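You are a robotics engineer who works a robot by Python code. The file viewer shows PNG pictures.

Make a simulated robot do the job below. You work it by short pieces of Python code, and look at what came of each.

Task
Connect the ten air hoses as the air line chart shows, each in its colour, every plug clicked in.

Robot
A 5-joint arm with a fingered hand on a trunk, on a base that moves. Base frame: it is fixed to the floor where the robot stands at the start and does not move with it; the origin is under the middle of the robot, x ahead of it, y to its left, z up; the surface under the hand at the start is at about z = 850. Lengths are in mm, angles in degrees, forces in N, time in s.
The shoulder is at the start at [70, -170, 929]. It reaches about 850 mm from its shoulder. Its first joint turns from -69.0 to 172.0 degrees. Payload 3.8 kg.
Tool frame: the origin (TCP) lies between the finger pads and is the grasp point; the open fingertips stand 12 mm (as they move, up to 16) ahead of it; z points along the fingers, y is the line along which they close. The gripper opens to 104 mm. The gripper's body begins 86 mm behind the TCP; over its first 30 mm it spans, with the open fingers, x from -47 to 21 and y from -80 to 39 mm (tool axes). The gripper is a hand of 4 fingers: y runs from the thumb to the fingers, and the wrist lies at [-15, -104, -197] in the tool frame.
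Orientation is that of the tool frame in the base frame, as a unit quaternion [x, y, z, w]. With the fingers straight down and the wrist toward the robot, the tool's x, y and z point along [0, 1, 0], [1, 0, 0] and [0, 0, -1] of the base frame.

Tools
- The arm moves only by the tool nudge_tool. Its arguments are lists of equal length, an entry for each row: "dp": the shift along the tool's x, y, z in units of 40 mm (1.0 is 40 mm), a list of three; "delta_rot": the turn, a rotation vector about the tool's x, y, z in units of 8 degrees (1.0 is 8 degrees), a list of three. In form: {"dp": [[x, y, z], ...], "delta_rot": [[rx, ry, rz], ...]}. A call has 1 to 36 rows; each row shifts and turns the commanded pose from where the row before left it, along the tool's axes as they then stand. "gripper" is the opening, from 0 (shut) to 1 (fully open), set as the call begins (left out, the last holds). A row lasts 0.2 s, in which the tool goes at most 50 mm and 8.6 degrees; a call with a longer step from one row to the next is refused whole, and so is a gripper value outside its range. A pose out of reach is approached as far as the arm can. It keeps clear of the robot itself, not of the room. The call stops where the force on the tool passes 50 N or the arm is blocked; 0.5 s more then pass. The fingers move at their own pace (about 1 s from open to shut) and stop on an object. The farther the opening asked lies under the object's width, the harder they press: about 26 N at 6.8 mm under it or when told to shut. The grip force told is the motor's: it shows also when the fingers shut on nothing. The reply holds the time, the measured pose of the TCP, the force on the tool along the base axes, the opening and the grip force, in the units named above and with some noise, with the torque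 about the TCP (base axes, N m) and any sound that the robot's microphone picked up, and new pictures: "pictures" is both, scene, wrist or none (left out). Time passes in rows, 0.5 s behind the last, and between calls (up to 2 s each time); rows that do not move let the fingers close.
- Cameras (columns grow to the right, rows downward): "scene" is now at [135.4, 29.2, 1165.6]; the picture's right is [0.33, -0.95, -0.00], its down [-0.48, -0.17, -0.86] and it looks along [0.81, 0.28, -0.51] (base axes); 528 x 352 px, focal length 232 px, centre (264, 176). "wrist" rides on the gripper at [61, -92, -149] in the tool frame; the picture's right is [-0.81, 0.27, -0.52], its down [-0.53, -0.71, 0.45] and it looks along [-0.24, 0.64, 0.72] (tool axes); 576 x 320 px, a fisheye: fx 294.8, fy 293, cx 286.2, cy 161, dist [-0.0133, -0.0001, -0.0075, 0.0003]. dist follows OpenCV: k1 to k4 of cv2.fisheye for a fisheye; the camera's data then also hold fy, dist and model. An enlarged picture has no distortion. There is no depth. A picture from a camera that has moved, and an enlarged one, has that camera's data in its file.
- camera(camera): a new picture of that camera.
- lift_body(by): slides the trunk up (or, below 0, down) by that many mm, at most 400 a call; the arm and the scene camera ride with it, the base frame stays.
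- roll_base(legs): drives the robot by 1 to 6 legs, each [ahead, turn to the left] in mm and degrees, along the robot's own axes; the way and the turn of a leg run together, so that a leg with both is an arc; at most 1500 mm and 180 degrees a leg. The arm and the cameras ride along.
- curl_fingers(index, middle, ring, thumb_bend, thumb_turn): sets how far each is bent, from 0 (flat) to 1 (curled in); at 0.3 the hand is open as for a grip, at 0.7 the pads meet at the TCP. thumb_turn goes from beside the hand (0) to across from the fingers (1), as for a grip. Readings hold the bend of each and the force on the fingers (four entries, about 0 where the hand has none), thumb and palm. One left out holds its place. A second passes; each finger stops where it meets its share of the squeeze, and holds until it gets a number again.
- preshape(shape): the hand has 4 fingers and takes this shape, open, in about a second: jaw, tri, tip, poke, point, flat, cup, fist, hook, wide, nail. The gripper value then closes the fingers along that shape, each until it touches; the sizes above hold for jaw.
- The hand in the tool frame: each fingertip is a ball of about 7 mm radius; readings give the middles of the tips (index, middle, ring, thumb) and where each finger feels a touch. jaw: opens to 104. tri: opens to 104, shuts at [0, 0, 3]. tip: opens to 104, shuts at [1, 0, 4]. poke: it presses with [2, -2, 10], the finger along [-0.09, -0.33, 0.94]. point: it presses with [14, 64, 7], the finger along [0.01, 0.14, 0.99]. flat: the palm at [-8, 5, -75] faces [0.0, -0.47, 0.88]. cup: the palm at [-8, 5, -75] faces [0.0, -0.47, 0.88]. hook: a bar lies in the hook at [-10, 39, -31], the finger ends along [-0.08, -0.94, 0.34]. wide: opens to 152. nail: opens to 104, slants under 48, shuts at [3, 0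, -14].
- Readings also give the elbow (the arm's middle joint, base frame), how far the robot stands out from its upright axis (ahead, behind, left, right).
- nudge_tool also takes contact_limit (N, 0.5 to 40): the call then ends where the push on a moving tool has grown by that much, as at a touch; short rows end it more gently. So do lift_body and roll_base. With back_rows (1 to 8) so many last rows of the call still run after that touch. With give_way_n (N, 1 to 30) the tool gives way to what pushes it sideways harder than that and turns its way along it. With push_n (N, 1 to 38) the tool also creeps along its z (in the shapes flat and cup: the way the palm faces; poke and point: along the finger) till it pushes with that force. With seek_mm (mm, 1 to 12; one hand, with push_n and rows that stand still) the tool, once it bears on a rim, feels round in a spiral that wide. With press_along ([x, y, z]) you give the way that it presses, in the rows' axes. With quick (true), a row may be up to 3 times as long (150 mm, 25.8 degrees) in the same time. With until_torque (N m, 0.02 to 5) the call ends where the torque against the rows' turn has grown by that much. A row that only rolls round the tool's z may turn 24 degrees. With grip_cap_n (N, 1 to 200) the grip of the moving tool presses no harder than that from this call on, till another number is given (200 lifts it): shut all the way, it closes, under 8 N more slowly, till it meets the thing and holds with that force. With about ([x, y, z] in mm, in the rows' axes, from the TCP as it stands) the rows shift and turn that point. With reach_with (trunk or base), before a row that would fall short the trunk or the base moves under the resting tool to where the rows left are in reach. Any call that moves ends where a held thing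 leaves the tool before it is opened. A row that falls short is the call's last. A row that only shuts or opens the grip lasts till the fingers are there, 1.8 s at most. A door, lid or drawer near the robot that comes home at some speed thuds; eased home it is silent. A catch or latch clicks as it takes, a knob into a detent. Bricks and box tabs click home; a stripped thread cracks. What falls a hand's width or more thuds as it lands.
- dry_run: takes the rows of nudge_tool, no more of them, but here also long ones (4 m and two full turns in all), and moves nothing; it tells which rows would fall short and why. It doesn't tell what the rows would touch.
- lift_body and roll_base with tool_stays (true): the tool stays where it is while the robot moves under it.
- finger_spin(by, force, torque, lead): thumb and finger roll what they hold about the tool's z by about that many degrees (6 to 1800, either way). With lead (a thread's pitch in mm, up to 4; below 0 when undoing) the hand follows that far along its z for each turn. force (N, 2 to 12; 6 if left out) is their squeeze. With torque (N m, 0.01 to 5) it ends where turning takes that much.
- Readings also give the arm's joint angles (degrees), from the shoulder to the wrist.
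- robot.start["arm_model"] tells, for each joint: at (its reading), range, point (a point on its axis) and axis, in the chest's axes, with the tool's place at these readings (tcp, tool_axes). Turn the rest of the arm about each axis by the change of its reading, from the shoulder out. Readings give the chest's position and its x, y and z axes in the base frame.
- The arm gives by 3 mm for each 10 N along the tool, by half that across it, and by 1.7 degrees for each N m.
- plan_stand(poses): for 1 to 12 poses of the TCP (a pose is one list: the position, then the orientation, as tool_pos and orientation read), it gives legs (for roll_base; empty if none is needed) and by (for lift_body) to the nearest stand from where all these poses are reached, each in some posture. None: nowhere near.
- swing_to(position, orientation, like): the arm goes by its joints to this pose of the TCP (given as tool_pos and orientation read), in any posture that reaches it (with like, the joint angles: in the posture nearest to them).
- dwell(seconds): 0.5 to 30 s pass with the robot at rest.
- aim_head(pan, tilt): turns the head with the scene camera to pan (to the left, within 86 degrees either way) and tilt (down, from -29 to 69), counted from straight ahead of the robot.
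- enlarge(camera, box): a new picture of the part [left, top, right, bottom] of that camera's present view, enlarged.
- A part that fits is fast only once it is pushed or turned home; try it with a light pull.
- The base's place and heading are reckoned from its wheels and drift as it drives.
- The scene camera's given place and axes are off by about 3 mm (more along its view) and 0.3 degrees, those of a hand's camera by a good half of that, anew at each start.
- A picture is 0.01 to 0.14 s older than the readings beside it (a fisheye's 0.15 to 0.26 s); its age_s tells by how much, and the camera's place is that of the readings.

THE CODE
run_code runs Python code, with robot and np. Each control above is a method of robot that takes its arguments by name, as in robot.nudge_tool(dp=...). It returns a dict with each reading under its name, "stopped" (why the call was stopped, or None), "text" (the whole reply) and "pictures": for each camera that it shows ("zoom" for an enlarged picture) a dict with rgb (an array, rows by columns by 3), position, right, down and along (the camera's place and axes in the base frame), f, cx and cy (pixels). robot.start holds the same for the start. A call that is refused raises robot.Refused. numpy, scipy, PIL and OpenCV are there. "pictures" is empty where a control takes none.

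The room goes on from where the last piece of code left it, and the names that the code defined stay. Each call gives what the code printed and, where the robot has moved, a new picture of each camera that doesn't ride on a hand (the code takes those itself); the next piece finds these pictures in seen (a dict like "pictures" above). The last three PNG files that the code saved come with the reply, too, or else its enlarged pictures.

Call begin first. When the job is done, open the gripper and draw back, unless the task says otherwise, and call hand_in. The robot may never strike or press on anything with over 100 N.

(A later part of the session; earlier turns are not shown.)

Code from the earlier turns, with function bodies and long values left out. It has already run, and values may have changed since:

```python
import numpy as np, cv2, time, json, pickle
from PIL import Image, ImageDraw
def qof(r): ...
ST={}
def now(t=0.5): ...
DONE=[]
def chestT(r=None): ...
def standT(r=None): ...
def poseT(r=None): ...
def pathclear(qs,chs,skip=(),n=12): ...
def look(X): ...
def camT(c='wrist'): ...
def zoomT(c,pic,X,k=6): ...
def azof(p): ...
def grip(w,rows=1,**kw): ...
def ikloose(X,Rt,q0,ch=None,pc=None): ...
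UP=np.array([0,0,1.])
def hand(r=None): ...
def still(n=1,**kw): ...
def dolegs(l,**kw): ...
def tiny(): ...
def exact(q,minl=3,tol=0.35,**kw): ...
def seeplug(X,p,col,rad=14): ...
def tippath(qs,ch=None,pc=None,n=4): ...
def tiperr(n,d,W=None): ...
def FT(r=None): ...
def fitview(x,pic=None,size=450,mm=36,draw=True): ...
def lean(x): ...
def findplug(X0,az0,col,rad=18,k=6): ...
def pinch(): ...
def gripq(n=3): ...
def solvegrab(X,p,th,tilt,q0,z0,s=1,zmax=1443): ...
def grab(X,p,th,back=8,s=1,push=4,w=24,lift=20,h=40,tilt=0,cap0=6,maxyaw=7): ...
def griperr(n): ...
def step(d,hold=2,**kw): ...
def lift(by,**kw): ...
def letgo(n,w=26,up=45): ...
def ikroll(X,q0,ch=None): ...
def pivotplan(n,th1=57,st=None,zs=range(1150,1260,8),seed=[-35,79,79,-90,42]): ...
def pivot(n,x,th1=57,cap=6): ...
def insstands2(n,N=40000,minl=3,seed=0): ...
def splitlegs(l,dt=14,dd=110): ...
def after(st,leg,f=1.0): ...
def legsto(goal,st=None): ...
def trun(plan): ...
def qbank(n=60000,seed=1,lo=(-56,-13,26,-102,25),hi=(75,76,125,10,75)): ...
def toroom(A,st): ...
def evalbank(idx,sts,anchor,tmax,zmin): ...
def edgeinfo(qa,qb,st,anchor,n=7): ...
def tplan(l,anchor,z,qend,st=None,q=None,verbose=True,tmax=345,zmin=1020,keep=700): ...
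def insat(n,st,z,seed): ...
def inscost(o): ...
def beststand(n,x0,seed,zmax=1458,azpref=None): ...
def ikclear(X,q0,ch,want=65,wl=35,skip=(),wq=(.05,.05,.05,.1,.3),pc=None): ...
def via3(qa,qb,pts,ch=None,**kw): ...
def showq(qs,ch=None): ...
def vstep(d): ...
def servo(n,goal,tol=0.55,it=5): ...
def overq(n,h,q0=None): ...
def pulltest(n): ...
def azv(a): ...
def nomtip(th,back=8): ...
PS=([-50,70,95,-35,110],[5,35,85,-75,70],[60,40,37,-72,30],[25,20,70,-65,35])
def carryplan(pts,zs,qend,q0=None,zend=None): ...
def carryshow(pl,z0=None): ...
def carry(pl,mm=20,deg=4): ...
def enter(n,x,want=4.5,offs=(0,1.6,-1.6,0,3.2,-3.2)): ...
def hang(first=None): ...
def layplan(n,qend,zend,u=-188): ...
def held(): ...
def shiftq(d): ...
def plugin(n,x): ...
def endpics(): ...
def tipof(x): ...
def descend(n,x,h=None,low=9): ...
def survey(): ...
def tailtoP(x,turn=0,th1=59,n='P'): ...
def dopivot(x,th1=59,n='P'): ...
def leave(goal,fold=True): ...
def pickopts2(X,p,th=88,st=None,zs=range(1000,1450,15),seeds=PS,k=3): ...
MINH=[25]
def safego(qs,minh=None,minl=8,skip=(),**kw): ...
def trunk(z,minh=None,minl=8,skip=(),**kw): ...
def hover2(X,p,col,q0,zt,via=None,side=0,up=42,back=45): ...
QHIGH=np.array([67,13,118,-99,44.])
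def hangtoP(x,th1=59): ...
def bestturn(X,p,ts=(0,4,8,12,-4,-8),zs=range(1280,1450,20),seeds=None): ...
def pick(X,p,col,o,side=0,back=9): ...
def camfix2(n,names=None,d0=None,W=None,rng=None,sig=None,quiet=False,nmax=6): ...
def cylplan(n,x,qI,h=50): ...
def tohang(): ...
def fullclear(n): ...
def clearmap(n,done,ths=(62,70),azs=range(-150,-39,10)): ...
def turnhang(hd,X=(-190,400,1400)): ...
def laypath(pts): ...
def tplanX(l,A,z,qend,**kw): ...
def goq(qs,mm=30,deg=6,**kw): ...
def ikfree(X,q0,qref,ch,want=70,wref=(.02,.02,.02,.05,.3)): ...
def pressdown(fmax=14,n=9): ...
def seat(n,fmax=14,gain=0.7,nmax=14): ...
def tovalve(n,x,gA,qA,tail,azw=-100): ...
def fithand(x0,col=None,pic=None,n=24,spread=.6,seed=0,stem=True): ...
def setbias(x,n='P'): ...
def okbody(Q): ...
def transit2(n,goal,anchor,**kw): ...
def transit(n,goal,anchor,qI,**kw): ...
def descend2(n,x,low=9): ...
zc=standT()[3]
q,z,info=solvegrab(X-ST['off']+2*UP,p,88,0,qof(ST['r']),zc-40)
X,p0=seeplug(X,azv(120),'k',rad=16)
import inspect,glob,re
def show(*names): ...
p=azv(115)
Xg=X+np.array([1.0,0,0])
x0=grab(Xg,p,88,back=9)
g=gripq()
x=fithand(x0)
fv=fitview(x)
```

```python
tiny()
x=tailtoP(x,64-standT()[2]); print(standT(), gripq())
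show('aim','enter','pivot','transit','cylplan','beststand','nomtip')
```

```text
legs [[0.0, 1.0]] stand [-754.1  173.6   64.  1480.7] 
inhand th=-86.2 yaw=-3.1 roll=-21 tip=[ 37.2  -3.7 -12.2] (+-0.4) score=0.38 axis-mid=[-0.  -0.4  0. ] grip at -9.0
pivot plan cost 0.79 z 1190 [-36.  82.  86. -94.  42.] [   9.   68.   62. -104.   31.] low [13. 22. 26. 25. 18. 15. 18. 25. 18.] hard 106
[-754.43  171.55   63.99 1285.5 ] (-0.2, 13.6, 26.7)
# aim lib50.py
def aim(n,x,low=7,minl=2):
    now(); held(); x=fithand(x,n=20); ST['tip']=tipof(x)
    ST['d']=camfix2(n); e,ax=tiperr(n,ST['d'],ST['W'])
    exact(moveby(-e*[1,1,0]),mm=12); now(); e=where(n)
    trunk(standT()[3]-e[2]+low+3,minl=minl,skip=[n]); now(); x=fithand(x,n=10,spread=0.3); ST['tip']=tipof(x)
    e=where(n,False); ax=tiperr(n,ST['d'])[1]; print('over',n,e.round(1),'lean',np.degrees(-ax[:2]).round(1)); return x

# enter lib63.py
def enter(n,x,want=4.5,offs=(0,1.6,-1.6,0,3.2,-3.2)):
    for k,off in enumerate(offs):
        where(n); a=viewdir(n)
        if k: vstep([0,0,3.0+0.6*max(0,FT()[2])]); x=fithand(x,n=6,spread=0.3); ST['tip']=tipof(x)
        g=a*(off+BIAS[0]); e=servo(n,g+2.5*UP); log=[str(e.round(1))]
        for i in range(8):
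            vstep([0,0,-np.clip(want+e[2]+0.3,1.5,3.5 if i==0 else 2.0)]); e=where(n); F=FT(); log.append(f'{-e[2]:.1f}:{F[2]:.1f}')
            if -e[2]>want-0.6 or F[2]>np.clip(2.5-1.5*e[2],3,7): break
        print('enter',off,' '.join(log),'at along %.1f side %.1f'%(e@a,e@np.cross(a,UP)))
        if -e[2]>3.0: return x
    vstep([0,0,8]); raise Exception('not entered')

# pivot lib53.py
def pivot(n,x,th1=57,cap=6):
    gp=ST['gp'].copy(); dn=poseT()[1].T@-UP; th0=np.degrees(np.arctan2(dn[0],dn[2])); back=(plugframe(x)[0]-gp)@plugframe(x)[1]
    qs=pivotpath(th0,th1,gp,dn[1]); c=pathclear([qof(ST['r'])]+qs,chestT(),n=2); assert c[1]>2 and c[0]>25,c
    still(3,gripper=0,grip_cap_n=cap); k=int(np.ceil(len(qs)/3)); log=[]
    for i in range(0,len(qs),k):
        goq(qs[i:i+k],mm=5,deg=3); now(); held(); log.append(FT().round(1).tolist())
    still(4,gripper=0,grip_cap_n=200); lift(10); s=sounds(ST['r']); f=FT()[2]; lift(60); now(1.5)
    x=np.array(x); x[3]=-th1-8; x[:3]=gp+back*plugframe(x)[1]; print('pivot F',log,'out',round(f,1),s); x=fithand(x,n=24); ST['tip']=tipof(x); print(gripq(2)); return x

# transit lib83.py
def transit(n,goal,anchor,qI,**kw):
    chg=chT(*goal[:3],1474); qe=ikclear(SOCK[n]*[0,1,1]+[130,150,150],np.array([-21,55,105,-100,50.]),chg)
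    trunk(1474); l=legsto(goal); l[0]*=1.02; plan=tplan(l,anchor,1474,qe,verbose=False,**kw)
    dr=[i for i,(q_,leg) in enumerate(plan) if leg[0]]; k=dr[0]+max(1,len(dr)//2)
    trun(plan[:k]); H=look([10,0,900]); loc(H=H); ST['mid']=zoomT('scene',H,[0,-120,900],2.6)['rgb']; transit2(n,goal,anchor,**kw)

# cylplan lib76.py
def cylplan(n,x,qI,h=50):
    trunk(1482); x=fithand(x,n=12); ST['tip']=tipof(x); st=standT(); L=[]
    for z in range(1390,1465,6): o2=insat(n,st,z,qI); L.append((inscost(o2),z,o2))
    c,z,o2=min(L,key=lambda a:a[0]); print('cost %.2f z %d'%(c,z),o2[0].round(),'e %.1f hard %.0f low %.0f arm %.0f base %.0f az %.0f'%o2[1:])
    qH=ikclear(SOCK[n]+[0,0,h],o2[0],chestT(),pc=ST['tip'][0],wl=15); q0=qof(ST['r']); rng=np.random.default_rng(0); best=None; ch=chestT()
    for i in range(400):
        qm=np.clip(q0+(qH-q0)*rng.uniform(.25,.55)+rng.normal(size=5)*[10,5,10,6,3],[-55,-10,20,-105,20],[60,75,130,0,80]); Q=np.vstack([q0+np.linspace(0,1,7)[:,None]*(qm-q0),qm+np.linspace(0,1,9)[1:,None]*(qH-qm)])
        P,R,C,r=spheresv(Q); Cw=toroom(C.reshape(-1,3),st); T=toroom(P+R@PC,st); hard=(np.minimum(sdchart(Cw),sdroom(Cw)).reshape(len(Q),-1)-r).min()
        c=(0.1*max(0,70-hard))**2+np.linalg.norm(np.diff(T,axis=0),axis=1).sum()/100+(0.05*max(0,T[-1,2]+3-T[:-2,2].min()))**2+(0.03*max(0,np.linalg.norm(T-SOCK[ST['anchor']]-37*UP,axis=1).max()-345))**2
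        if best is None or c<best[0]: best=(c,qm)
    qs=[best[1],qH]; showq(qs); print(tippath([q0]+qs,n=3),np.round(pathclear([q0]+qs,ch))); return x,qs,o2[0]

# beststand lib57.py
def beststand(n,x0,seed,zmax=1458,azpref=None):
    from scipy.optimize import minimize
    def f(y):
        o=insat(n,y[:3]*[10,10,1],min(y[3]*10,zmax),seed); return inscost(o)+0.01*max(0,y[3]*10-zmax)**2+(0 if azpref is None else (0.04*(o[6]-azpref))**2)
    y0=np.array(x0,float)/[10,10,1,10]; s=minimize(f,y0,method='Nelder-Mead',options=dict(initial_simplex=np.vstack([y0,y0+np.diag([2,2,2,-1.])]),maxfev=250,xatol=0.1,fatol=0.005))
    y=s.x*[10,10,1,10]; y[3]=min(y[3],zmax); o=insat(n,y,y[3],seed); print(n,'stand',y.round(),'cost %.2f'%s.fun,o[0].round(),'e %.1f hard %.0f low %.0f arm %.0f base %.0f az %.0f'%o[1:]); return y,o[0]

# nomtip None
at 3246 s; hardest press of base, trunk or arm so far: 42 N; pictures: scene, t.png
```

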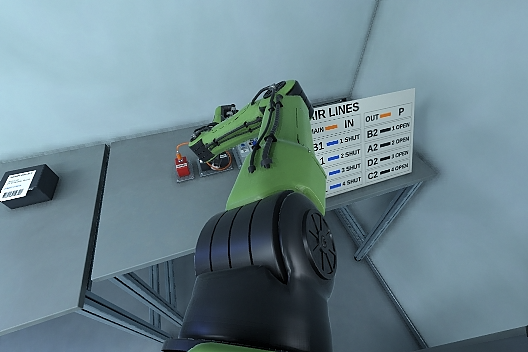

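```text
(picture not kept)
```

```python
tiny()
x=dopivot(x,54); lift(50); now(1); x=fithand(x,n=16); print(gripq())
Image.fromarray(fitview(x)).save('a.png')
nomtip(68); g2,qI2=beststand('3O',[-425,70,48,1420],np.array([2,44,27,-97,58.]),zmax=1430); ST['tip']=tipof(x)
```

```text
inhand th=-86.4 yaw=-1.7 roll=-21 tip=[ 37.1  -2.6 -12.5] (+-0.0) score=0.43 axis-mid=[-0.  -0.4 -0.1] grip at -9.2
fix [ 1.8 -2.3 -0.9] P:0.65/0.1 A2:0.63/0.2 B2:0.59/0.5
inhand th=-86.4 yaw=-2.1 roll=-22 tip=[ 37.1  -2.5 -12.2] (+-0.0) score=0.43 axis-mid=[-0.  -0.1  0.1] grip at -9.2
fix [ 1.3 -0.1 -1.3] P:0.83/0.0 OUT:0.81/0.3
over P [-0.3 -0.   9.5] lean [0.3 0.2]
enter 0 [-0.1  0.5  2.5] 1.0:-0.1 2.7:1.4 4.6:2.7 at along -1.0 side -0.4
inhand th=-85.6 yaw=-2.8 roll=-21 tip=[ 36.5  -2.8 -11.7] (+-0.0) score=0.42 axis-mid=[-0.  -0.3  0.4] grip at -8.9
pivot F [[0.5, -0.2, -1.7], [0.1, -1.1, 1.2], [0.3, -1.3, 1.5]] out -0.2 []
inhand th=-57.7 yaw=-0.7 roll=-23 tip=[31.1 -3.4  2.6] (+-0.0) score=0.40 axis-mid=[ 0.9 -0.8 -1.5] grip at -7.8
(3.3, 12.6, 25.8)
inhand th=-58.9 yaw=-2.4 roll=-23 tip=[31.7 -4.5  1.5] (+-0.5) score=0.45 axis-mid=[ 0.7 -1.3 -1.2] grip at -7.8
(3.7, 12.8, 25.5)
3O stand [-405.   93.   44. 1430.] cost 1.19 [  2.  46.  24. -95.  58.] e 0.0 hard 53 low 22 arm 70 base 51 az -121
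at 3281 s; hardest press of base, trunk or arm so far: 42 N; pictures: scene, t.png, a.png
```

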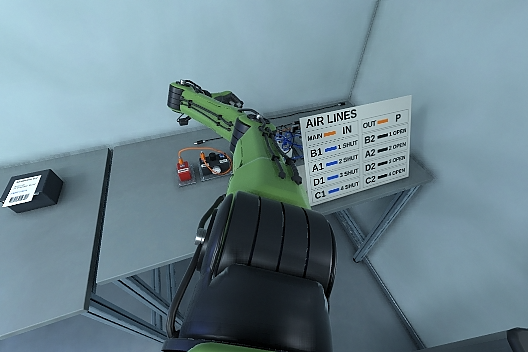

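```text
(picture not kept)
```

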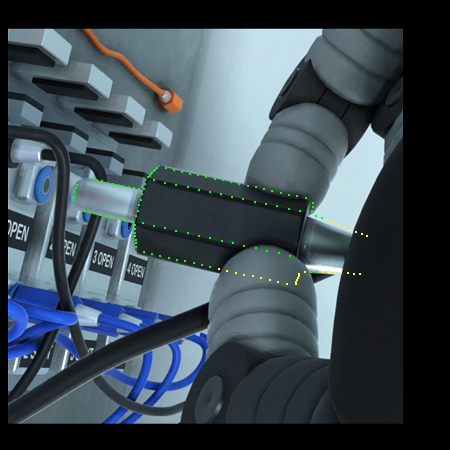

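```python
tiny()
ST['anchor']='D2'; transit('3O',g2,'D2',qI2); print(standT(), gripq())
x=fithand(x,n=16); ST['tip']=tipof(x)
Image.fromarray(fitview(x)).save('a.png')
```

```text
cost 8.3 bad [] hard 80 low 114 tether 326 last [ 90. 116. 164.] base 58 end [-407.   84.   43. 1474.]
stand [-586.7  126.2  -15.3 1475.6] (3.8, 13.4, 26.2)
loc n=8/8 score=0.86 rot=1.62 shift=[ 3.71 21.04] res=0.7 MAIN IN OUT P A1 B1 C1 B2
cost 3.8 bad [] hard 84 low 128 tether 289 last [ 95. 124. 157.] base 51 end [-405.   93.   44. 1474.]
stand [-404.9   91.5   46.1 1474.6] (3.5, 13.1, 25.6)
loc n=3/3 score=0.90 rot=-1.13 shift=[ 2.14 -7.54] res=0.6 MAIN IN OUT
[-405.6   93.7   45.  1475.4] [-31.4  58.9 114.5 -96.3  54.6] [ 147. -111. 1065.]
[-405.6    93.66   44.96 1475.4 ] (3.4, 13.1, 25.9)
inhand th=-61.8 yaw=-3.8 roll=-29 tip=[32.4 -5.2  0.2] (+-0.0) score=0.44 axis-mid=[ 0.6 -1.5 -1.3] grip at -8.9
at 3342 s; hardest press of base, trunk or arm so far: 42 N; pictures: scene, t.png, a.png
```

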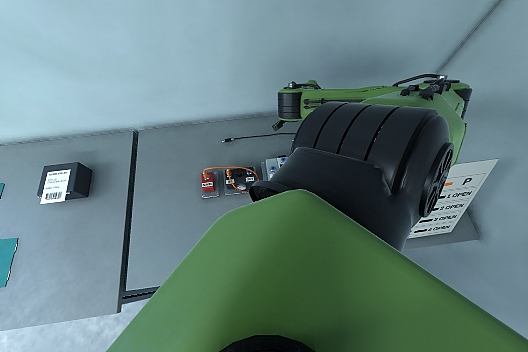

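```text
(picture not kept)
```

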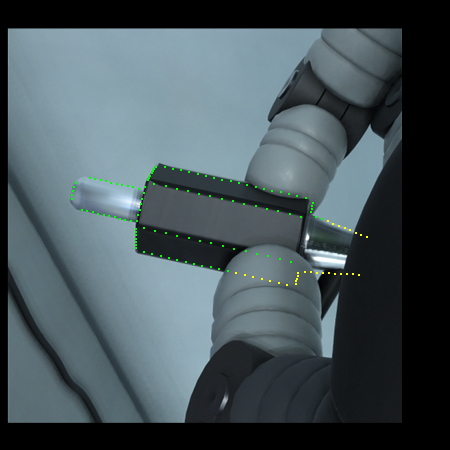

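```python
tiny()
x,qs,qI=cylplan('3O',x,qI2,h=60); ST['qback']=qof(ST['r'])
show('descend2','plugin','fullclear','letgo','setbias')
```

```text
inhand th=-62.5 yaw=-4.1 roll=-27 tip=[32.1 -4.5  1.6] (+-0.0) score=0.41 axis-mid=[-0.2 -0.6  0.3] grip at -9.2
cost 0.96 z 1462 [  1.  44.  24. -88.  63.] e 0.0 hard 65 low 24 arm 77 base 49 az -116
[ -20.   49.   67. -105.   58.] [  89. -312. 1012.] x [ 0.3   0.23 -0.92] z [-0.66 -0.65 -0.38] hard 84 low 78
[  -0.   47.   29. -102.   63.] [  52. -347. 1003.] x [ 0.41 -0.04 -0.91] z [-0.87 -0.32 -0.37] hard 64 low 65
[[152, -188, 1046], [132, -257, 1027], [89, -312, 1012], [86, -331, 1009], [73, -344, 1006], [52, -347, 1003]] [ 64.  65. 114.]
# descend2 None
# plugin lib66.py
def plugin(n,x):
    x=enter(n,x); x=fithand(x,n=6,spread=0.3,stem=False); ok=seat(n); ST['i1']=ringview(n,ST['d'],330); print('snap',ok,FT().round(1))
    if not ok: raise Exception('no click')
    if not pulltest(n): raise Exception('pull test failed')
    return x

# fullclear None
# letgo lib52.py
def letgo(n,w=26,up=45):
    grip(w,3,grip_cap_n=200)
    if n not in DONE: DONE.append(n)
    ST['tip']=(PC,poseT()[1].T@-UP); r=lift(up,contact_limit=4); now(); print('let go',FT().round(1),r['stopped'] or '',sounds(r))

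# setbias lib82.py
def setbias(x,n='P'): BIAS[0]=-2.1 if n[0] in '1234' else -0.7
at 3344 s; hardest press of base, trunk or arm so far: 42 N; pictures: scene, t.png
```

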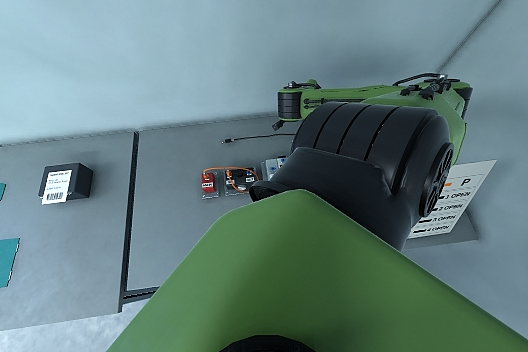

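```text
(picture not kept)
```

```python
tiny()
safego(qs,mm=14,deg=3); now(1); held(); x=fithand(x,n=16); ST['tip']=tipof(x); ST['d']=camfix2('3O'); print(gripq(),FT().round(1), tiperr('3O',ST['d']))
W=robot.camera(camera='wrist')['pictures']['wrist']['rgb']
Image.fromarray(np.hstack([cv2.resize(W,(810,450)),fitview(x)])).save('a.png')
```

```text
inhand th=-63.2 yaw=-6.3 roll=-26 tip=[32.7 -6.8 -1.6] (+-0.0) score=0.34 axis-mid=[ 0.9 -1.6 -2.3] grip at -8.6
fix [ 4.3 -1.4 -1.3] 3O:0.66/0.0 2O:0.65/0.2
(3.2, 13.0, 25.6) [-0.5  0.1 -0.1] (array([ 2.53, -1.88, 61.52]), array([-0.06, -0.12, -0.99]))
at 3354 s; hardest press of base, trunk or arm so far: 42 N; pictures: scene, t.png, a.png
```

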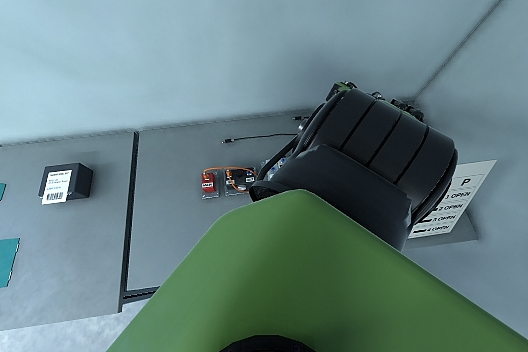

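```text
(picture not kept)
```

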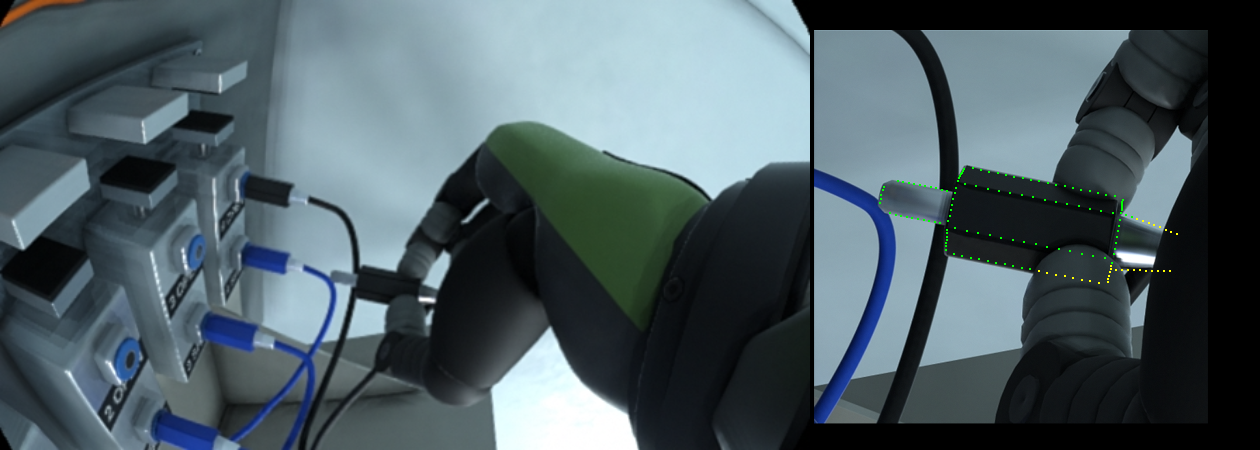

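```python
tiny()
x=descend2('3O',x); setbias(x,'3O'); fullclear('3O'); print(gripq(),FT().round(1),standT())
W=robot.camera(camera='wrist')['pictures']['wrist']['rgb']
Image.fromarray(np.hstack([cv2.resize(W,(810,450)),fitview(x)])).save('a.png')
```

```text
inhand th=-63.4 yaw=-6.1 roll=28 tip=[32.8 -6.8 -1.4] (+-0.0) score=0.38 axis-mid=[ 0.8 -1.7 -1.9] grip at -8.8
fix [ 3.3 -0.7 -0.2] 3O:0.63/0.0 2O:0.67/0.1
over 3O [-0.5  1.   8.9] lean [-0.6 -0.5] [  7.  45.  14. -87.  62.] z 1470
at depth: hard 75 [23 21 22 28 41 49 22 29 34 39 48 21 39 39 46 54 73 82 55 55 63 36 59] arm 77
(3.5, 13.0, 25.7) [-0.5  0.3 -0. ] [-405.69   93.97   44.96 1469.7 ]
at 3360 s; hardest press of base, trunk or arm so far: 42 N; pictures: scene, t.png, a.png
```

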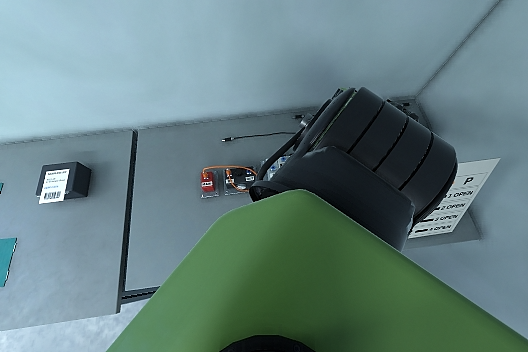

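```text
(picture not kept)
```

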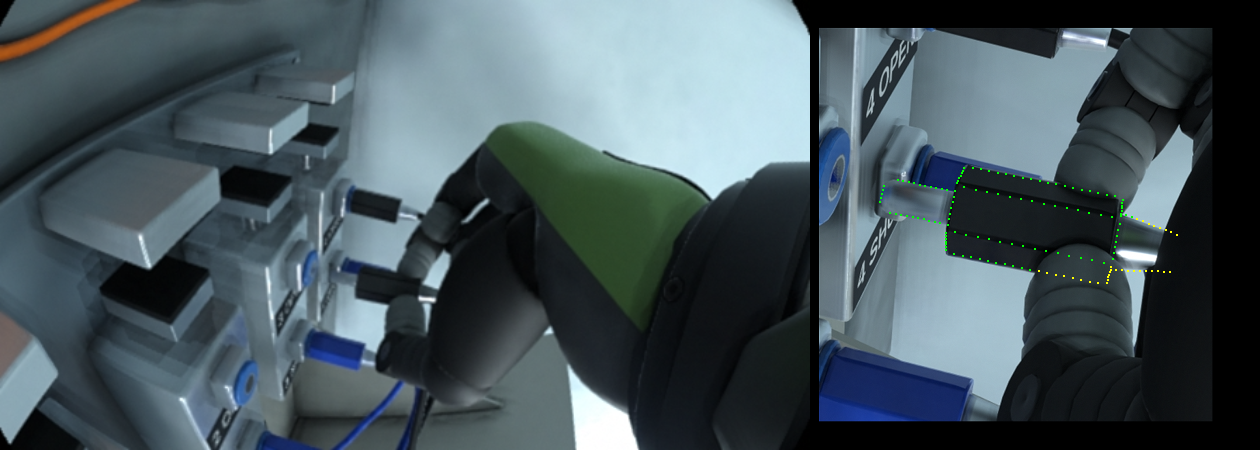

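```python
tiny()
try:
    x=plugin('3O',x)
finally:
    print(gripq(),FT().round(1),standT())
    W=robot.camera(camera='wrist')['pictures']['wrist']['rgb']
    Image.fromarray(np.hstack([cv2.resize(W,(810,450)),fitview(x)])).save('a.png')
```

```text
enter 0 [1.4 2.  2.2] 1.4:0.3 2.5:3.4 4.5:3.5 at along -2.1 side 0.5
inhand th=-64.4 yaw=-6.1 roll=25 tip=[32.9 -6.8 -2.5] (+-0.1) score=0.40 axis-mid=[ 1.  -1.  -2.4] grip at -8.3
4.5:3.7(0.2,-0.6|-1,-1) 5.3:7.5(0.1,-1.4|-0,0) 6.2:9.6(0.6,-1.3|-1,1) 7.5:13.4(0.1,-1.3|-1,2) 8.1:17.2(0.4,-1.0|-1,2)
wiggle: sank 2.8 F [-2.3  1.5  7.5] ['heard: snap'] 
snap True [-2.3  1.5  7.5]
pull [7.5, -4.3] depth 10.1 []
(1.6, 13.0, 25.8) [-0.5  0.3 -0.7] [-404.57   94.21   44.96 1450.7 ]
at 3383 s; hardest press of base, trunk or arm so far: 42 N; pictures: scene, t.png, a.png
```

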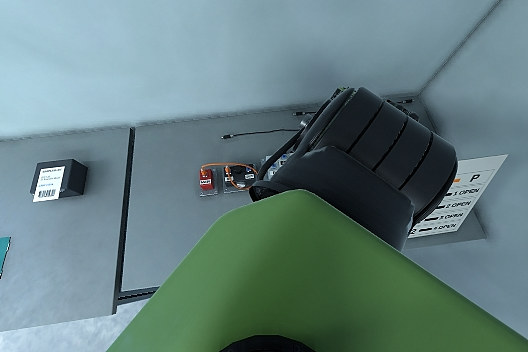

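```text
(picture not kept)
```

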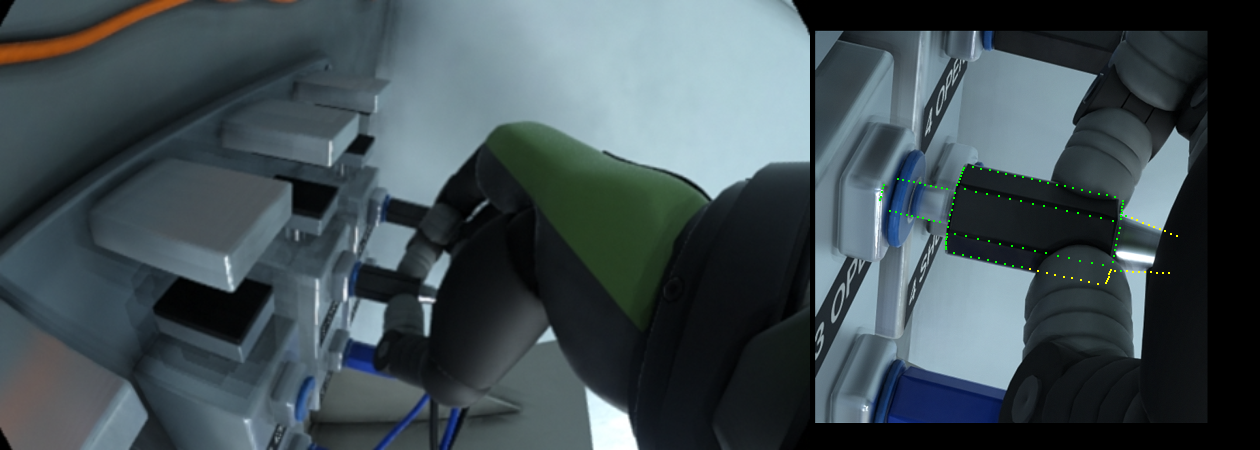

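```python
tiny()
letgo('3O',up=min(45,1482-standT()[3]))
W0=robot.camera(camera='wrist')['pictures']['wrist']['rgb']
trunk(1482,minl=-3); safego([qs[1]],mm=14,deg=3,minl=3); now(1)
W=robot.camera(camera='wrist')['pictures']['wrist']['rgb']
print(FT().round(1),DONE)
Image.fromarray(np.hstack([cv2.resize(W0,(810,450)),cv2.resize(W,(810,450))])).save('a.png')
```

```text
let go [-0.3  0.1 -0.4]  []
[-0.  -0.1  0.3] ['MAIN', 'IN', 'C1', '4S', 'D1', '3S', 'A1', '2S', 'B1', '1S', 'D2', 'C2', '4O', '3O']
at 3391 s; hardest press of base, trunk or arm so far: 42 N; pictures: scene, t.png, a.png
```

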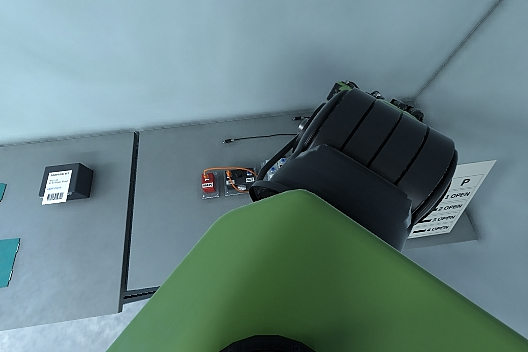

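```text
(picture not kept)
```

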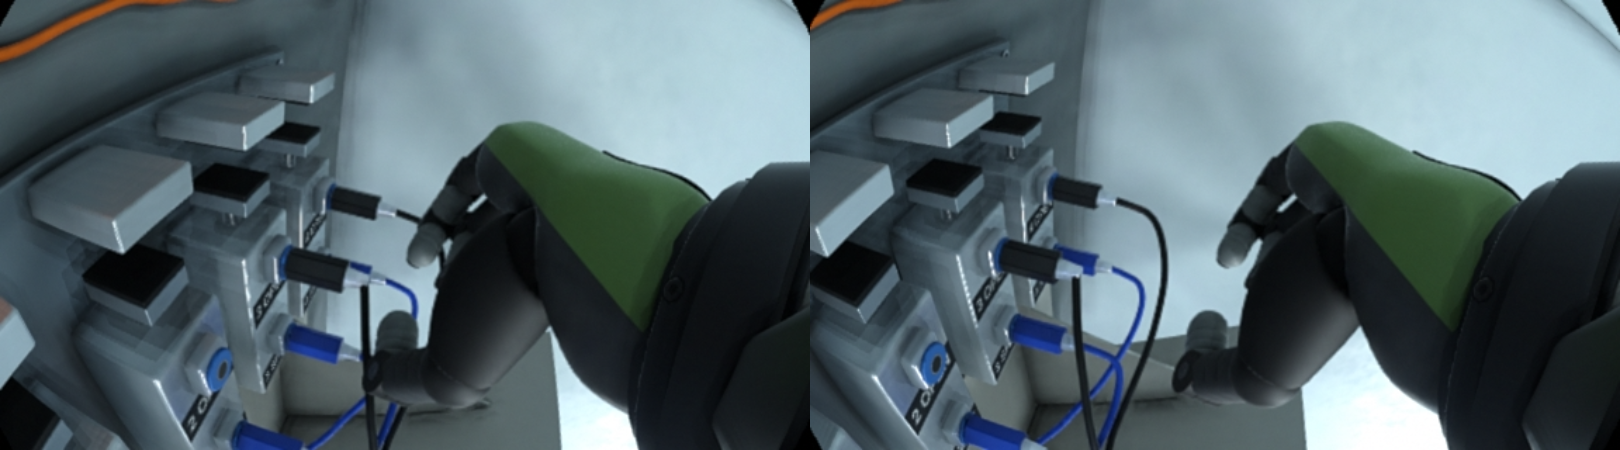

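```python
tiny()
safego([qs[0],ST['qback']],mm=14,deg=3,minl=3)
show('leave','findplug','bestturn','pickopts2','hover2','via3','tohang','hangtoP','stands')
print({k:(np.round(v).tolist() if hasattr(v,'__len__') else v) for k,v in (PS.items() if isinstance(PS,dict) else enumerate(PS))})
```

```text
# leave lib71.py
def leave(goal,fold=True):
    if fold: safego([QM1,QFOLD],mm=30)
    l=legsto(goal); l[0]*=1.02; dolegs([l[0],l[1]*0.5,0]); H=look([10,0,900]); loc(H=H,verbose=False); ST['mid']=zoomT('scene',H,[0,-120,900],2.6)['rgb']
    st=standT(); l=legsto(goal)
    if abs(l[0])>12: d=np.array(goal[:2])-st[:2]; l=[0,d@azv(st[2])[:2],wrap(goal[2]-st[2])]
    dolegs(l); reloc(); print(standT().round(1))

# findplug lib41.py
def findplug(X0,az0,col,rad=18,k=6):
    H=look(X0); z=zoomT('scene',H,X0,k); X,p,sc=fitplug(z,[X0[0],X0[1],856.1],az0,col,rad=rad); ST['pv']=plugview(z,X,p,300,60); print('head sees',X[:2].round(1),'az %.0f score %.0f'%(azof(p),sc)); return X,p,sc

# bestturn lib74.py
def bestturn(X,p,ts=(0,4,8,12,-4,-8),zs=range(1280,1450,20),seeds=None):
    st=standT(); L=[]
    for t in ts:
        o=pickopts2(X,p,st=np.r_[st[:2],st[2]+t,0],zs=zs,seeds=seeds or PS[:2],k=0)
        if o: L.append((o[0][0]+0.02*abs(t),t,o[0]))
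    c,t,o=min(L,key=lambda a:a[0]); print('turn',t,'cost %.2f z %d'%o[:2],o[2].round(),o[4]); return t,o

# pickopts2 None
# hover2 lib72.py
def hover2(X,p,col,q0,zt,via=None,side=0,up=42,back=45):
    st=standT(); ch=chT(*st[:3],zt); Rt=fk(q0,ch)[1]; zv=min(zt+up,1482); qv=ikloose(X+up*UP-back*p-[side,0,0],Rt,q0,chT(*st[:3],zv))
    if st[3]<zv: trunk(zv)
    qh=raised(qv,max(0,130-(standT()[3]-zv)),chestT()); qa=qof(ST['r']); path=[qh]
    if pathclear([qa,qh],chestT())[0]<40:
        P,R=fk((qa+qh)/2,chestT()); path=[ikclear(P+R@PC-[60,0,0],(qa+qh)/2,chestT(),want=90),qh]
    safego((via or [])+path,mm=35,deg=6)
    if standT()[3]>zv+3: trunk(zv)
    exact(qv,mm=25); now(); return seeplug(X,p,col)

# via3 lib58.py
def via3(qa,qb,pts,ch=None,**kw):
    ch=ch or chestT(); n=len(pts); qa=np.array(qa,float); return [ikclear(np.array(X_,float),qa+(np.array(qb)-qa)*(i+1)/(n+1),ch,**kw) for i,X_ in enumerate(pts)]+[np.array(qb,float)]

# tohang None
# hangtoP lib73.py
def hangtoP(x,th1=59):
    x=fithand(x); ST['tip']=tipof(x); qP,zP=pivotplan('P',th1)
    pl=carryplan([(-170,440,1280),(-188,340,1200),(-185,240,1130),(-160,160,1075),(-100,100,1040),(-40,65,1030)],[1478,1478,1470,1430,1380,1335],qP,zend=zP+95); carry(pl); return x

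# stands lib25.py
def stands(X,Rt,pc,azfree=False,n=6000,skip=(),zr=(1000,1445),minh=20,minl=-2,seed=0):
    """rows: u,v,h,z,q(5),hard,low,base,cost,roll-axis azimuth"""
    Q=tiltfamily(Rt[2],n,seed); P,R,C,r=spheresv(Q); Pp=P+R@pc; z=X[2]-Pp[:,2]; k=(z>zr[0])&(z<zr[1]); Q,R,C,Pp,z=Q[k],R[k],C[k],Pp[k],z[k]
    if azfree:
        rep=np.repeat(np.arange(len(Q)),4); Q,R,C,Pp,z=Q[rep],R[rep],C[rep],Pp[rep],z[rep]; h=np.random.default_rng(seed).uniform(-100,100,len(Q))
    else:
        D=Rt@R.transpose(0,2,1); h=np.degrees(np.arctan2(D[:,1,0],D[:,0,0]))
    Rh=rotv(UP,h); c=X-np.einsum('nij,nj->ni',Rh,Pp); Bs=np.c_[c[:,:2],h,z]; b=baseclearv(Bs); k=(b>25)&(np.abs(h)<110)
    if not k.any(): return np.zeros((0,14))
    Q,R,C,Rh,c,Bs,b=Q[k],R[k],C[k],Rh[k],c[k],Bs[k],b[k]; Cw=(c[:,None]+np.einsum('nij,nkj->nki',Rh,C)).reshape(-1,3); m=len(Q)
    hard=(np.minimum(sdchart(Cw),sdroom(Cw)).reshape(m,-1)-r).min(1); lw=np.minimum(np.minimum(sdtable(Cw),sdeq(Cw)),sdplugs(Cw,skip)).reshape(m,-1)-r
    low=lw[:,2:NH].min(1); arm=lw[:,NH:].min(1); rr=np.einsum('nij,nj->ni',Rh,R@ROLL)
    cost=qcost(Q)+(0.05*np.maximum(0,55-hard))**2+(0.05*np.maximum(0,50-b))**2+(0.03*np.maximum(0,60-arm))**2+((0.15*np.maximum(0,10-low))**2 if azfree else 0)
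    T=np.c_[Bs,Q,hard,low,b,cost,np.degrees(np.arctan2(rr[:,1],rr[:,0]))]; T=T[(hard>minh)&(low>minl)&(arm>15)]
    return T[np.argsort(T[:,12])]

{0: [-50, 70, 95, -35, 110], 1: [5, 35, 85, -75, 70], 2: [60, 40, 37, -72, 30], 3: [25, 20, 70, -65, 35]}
at 3398 s; hardest press of base, trunk or arm so far: 42 N; pictures: scene, t.png
```

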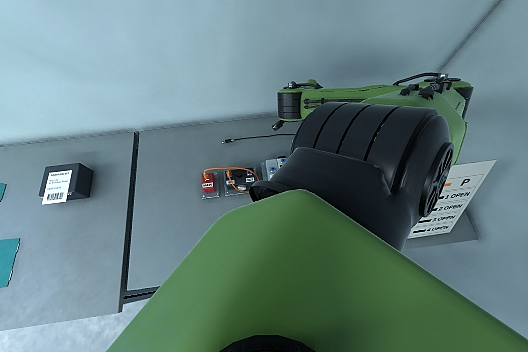

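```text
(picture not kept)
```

```python
tiny()
leave([-540,133,27])
X,p,sc=findplug([188,197,856],90,'k')
H=look([120,0,870]); z=zoomT('scene',H,[150,-60,870],2.0)['rgb']
Image.fromarray(np.hstack([cv2.resize(z,(1050,700)),cv2.resize(ST['pv'],(700,700))])).save('a.png')
```

```text
legs [[0.0, -62.0], [-71.0, 0.0]] stand [-476.5  117.3  -18.1 1482.2] 
legs [[-68.0, 0.0], [0.0, 44.0]] stand [-538.9  133.6   27.5 1481.5] 
[-538.7  134.4   26.7 1481.5]
head sees [191.5 195.8] az 93 score 159
at 3416 s; hardest press of base, trunk or arm so far: 42 N; pictures: scene, t.png, a.png
```

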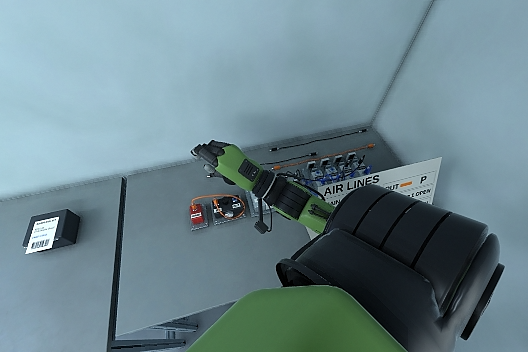

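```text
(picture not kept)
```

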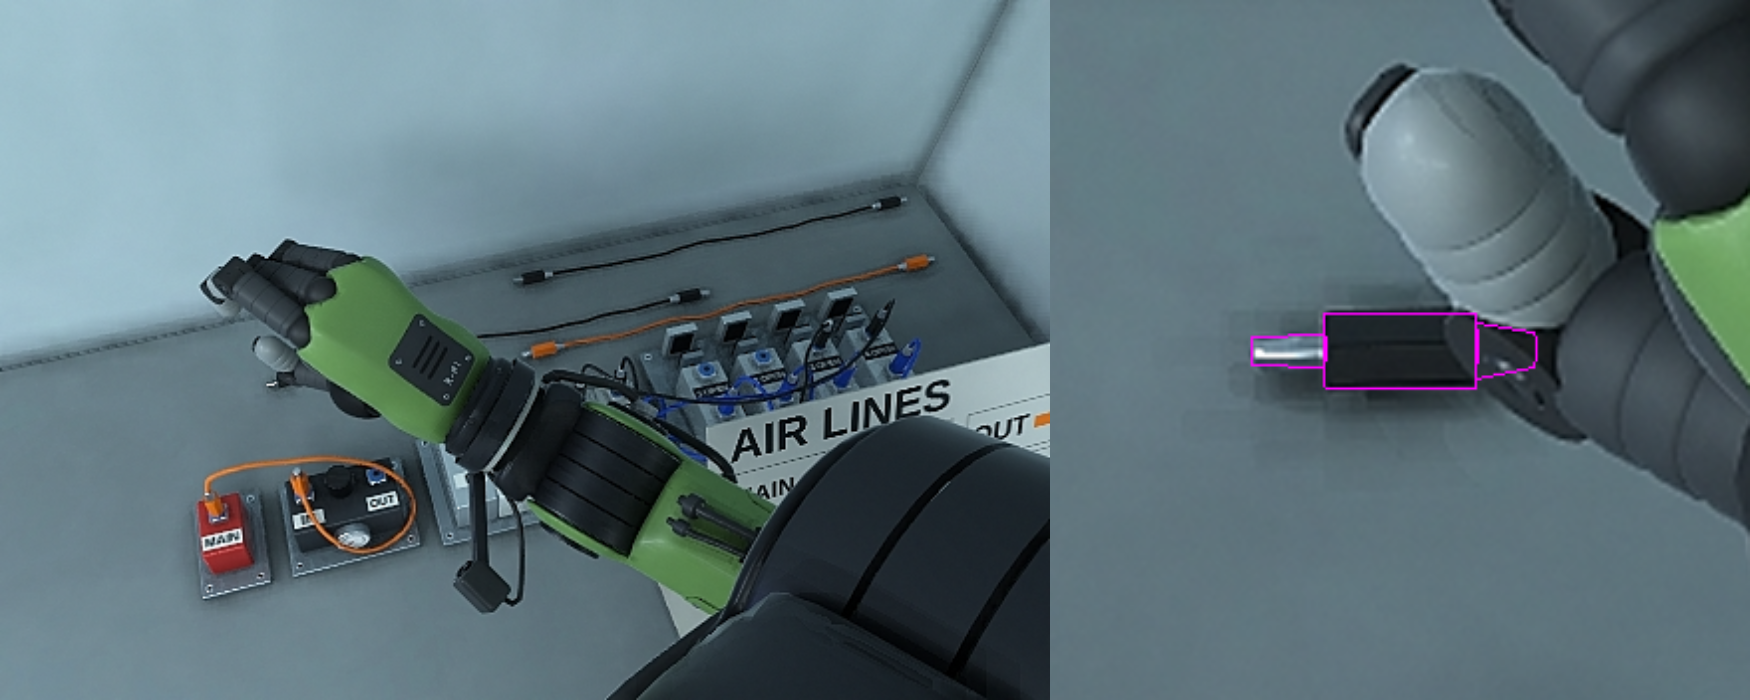

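```python
tiny()
t,o=bestturn(X,p,ts=(0,4,8,12,-4,-8),zs=range(1240,1400,15),seeds=[PS[3],PS[2],np.array([45,10,51,-60,15.])])
print(MINH)
```

```text
turn 4 cost 0.00 z 1315 [ 32.  15.  60. -58.  25.] {'th': 87.9, 'yaw': 0.0, 'tilt': -0.0}
[25]
at 3416 s; hardest press of base, trunk or arm so far: 42 N; pictures: t.png
```

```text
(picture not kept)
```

```python
tiny()
dolegs([0,0,t]); o=pickopts2(X,p,range(1270,1360,15),seeds=[o[2]],k=1)[0]
ST['col']='k'; X,p=hover2(X,p,'k',o[2],o[1]); print(X,azof(p))
Image.fromarray(cv2.resize(ST['pv'],(450,450))).save('a.png')
```

```text
legs [[0.0, 4.0]] stand [-539.4  132.3   30.7 1481.3] 
Traceback (most recent call last):
  File "code285", line 2, in <module>
    dolegs([0,0,t]); o=pickopts2(X,p,range(1270,1360,15),seeds=[o[2]],k=1)[0]
                       ~~~~~~~~~~~~~~~~~~~~~~~~~~~~~~~~~~~~~~~~~~~~~~~~~~~^^^
IndexError: list index out of range
at 3417 s; hardest press of base, trunk or arm so far: 42 N; pictures: scene, t.png
```

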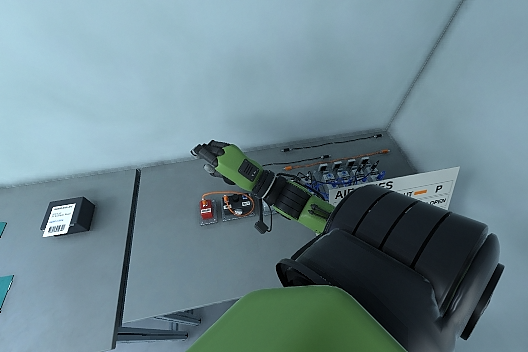

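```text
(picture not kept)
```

```python
tiny()
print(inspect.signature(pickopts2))
o=pickopts2(X,p,zs=range(1270,1360,15),seeds=[o[2]],k=1)[0]
ST['col']='k'; X,p=hover2(X,p,'k',o[2],o[1]); print(X,azof(p))
Image.fromarray(cv2.resize(ST['pv'],(450,450))).save('a.png')
```

```text
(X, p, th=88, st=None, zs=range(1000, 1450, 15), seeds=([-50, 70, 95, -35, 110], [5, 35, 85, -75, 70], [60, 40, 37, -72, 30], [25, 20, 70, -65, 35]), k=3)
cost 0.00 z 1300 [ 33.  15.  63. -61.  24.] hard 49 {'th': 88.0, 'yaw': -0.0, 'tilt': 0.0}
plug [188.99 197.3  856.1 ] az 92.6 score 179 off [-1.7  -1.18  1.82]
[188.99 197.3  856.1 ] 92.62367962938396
at 3425 s; hardest press of base, trunk or arm so far: 42 N; pictures: scene, t.png, a.png
```

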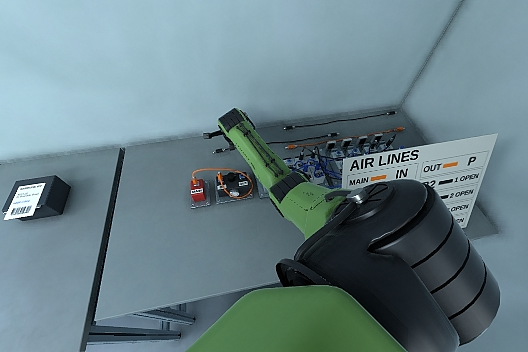

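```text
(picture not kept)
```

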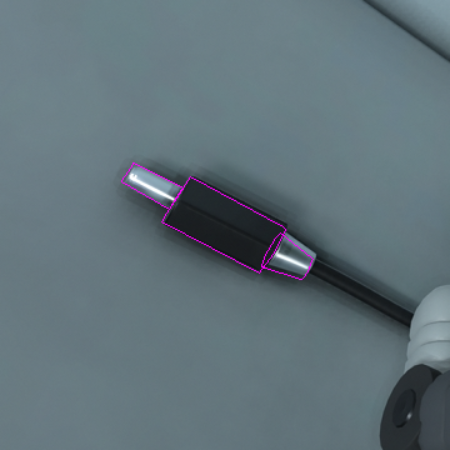

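```python
tiny()
x0=grab(X+[0.8,0,0],p,88,back=9); now(1); g=gripq(); print(g); x=fithand(x0); ST['tip']=tipof(x)
Image.fromarray(fitview(x)).save('a.png')
print(QHIGH, qof(ST['r']), pinch())
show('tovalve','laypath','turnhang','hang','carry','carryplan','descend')
```

```text
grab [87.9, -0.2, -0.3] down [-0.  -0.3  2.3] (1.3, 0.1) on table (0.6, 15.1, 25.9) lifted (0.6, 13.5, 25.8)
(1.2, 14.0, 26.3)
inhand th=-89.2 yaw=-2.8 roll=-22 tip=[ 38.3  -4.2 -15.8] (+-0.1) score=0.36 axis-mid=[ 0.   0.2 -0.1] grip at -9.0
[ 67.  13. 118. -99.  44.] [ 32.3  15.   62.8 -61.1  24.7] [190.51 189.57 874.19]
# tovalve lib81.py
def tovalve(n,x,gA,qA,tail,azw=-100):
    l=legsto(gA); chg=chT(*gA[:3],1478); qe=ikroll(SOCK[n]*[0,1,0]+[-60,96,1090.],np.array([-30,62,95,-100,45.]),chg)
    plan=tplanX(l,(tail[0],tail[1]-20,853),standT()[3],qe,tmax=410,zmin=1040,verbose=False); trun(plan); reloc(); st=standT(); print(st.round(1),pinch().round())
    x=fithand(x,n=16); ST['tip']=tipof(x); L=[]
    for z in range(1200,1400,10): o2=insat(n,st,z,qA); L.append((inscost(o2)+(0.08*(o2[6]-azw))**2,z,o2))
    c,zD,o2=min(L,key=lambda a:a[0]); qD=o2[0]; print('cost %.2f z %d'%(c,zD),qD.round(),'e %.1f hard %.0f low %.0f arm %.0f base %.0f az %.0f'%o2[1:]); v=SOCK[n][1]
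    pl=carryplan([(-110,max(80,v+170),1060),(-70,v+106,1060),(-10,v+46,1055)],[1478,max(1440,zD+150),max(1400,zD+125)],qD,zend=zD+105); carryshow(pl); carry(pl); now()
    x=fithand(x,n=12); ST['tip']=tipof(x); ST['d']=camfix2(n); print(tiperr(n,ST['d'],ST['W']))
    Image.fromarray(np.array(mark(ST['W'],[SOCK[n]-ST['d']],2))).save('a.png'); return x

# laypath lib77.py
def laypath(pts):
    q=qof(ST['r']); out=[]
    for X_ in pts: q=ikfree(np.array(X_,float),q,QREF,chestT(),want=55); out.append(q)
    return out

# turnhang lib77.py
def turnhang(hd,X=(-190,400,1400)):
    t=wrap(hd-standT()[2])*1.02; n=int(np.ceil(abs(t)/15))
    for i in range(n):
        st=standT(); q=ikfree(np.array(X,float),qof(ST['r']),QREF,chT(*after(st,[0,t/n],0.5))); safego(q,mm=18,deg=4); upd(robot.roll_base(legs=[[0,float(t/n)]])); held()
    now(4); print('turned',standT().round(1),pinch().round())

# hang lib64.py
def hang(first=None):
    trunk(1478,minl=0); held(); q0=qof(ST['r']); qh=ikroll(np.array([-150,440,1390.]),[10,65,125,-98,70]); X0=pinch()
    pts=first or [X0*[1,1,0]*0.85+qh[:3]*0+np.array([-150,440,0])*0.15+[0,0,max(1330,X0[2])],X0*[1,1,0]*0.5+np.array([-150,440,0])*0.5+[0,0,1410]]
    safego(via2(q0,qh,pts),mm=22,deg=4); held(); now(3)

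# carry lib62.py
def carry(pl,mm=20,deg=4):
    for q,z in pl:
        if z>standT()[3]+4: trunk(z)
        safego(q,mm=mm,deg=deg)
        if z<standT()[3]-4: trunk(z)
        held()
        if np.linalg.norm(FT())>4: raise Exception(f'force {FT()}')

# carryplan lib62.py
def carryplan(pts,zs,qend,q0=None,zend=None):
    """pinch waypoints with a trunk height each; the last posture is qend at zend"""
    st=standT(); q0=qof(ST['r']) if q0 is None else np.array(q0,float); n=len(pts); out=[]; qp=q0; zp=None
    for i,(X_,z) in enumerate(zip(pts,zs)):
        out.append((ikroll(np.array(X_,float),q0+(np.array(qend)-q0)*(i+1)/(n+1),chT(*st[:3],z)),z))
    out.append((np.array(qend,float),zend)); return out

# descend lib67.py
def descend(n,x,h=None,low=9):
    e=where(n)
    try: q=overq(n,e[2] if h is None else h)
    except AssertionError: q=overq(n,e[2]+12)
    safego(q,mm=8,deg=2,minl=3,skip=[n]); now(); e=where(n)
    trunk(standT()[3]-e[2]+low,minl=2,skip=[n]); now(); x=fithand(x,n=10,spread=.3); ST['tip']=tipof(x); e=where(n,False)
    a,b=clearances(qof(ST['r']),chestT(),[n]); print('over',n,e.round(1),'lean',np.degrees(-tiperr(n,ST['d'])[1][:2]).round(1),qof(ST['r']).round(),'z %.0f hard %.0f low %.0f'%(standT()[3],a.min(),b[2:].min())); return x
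at 3439 s; hardest press of base, trunk or arm so far: 42 N; pictures: scene, t.png, a.png
```

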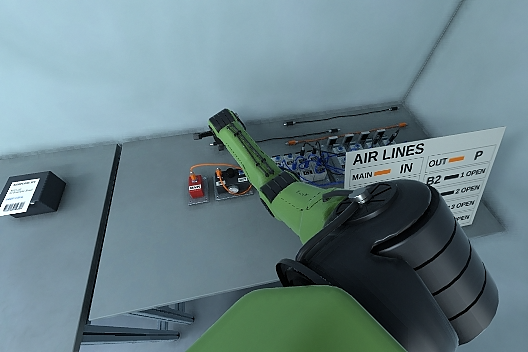

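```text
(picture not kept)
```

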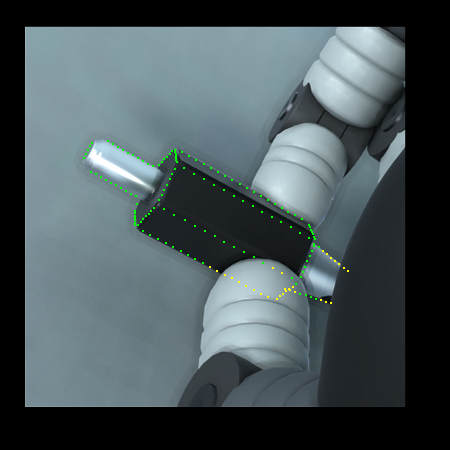

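```python
tiny()
trunk(1478); held(); q0=qof(ST['r']); print(pinch().round(), standT())
showq([QHIGH])
qs=via3(q0,QHIGH,[(185,230,1150),(165,290,1270),(110,370,1370)],want=50); showq(qs); print(tippath([q0]+qs,n=2), np.round(pathclear([q0]+qs,chestT())))
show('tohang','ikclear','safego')
```

```text
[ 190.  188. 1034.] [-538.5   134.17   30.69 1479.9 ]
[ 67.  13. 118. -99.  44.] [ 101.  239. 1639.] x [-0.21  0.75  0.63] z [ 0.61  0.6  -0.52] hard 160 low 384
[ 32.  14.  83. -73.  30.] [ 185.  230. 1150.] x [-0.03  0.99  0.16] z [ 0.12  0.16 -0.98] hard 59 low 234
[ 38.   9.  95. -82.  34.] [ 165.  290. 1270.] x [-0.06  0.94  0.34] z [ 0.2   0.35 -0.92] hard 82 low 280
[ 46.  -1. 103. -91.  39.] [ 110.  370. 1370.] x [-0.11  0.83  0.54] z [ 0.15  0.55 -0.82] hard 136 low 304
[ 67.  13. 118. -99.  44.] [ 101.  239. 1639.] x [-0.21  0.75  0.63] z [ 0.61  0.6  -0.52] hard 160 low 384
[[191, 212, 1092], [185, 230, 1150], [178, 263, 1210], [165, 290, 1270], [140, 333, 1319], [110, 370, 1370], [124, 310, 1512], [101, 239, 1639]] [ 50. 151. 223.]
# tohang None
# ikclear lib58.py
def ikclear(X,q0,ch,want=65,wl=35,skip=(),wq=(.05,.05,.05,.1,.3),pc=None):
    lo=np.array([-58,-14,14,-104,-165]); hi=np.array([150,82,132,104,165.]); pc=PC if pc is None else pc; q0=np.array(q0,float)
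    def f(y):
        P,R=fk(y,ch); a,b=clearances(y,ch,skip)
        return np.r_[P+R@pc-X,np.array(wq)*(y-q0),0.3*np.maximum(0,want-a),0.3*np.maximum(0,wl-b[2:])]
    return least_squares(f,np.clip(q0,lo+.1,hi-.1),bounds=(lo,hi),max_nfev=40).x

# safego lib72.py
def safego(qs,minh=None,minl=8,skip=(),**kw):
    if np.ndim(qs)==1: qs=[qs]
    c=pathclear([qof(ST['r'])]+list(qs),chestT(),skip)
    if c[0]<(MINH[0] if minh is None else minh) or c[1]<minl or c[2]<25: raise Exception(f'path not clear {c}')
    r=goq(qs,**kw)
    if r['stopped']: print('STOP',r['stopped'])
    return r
at 3442 s; hardest press of base, trunk or arm so far: 42 N; pictures: scene, t.png
```

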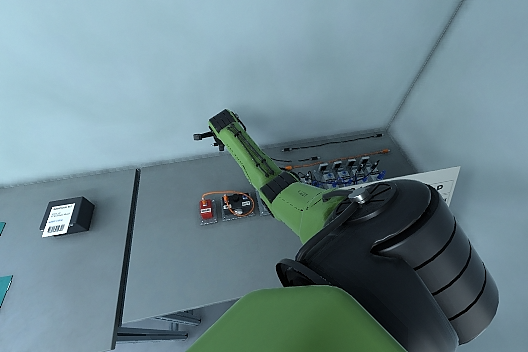

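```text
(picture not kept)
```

```python
tiny()
qs=via3(q0,QHIGH,[(192,205,1150),(185,220,1290),(155,235,1450)],want=50); showq(qs); print(np.round(pathclear([q0]+qs,chestT())))
safego(qs,mm=22,deg=4); now(2); held(); print(gripq(),FT().round(1))
H=look([120,0,870]); z=zoomT('scene',H,[150,-60,870],2.0)['rgb']
Image.fromarray(cv2.resize(z,(1050,700))).save('a.png')
```

```text
[ 32.  16.  83. -73.  30.] [ 192.  205. 1150.] x [-0.01  0.99  0.12] z [ 0.13  0.12 -0.98] hard 53 low 235
[ 37.  17. 100. -83.  34.] [ 185.  220. 1290.] x [-0.01  0.97  0.25] z [ 0.3   0.25 -0.92] hard 66 low 266
[ 48.  16. 113. -92.  39.] [ 155.  235. 1450.] x [-0.07  0.9   0.44] z [ 0.48  0.41 -0.78] hard 102 low 297
[ 67.  13. 118. -99.  44.] [ 101.  239. 1639.] x [-0.21  0.75  0.63] z [ 0.61  0.6  -0.52] hard 160 low 384
[ 48. 151. 223.]
(0.1, 13.7, 26.2) [-0.  -0.1 -0.4]
at 3454 s; hardest press of base, trunk or arm so far: 42 N; pictures: scene, t.png, a.png
```

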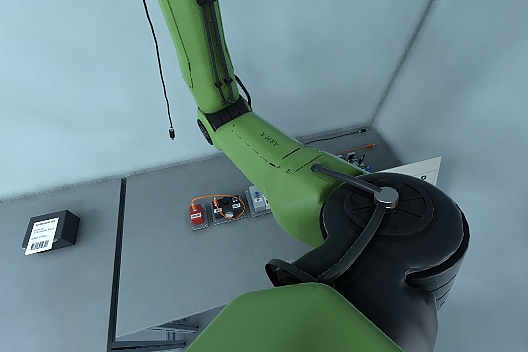

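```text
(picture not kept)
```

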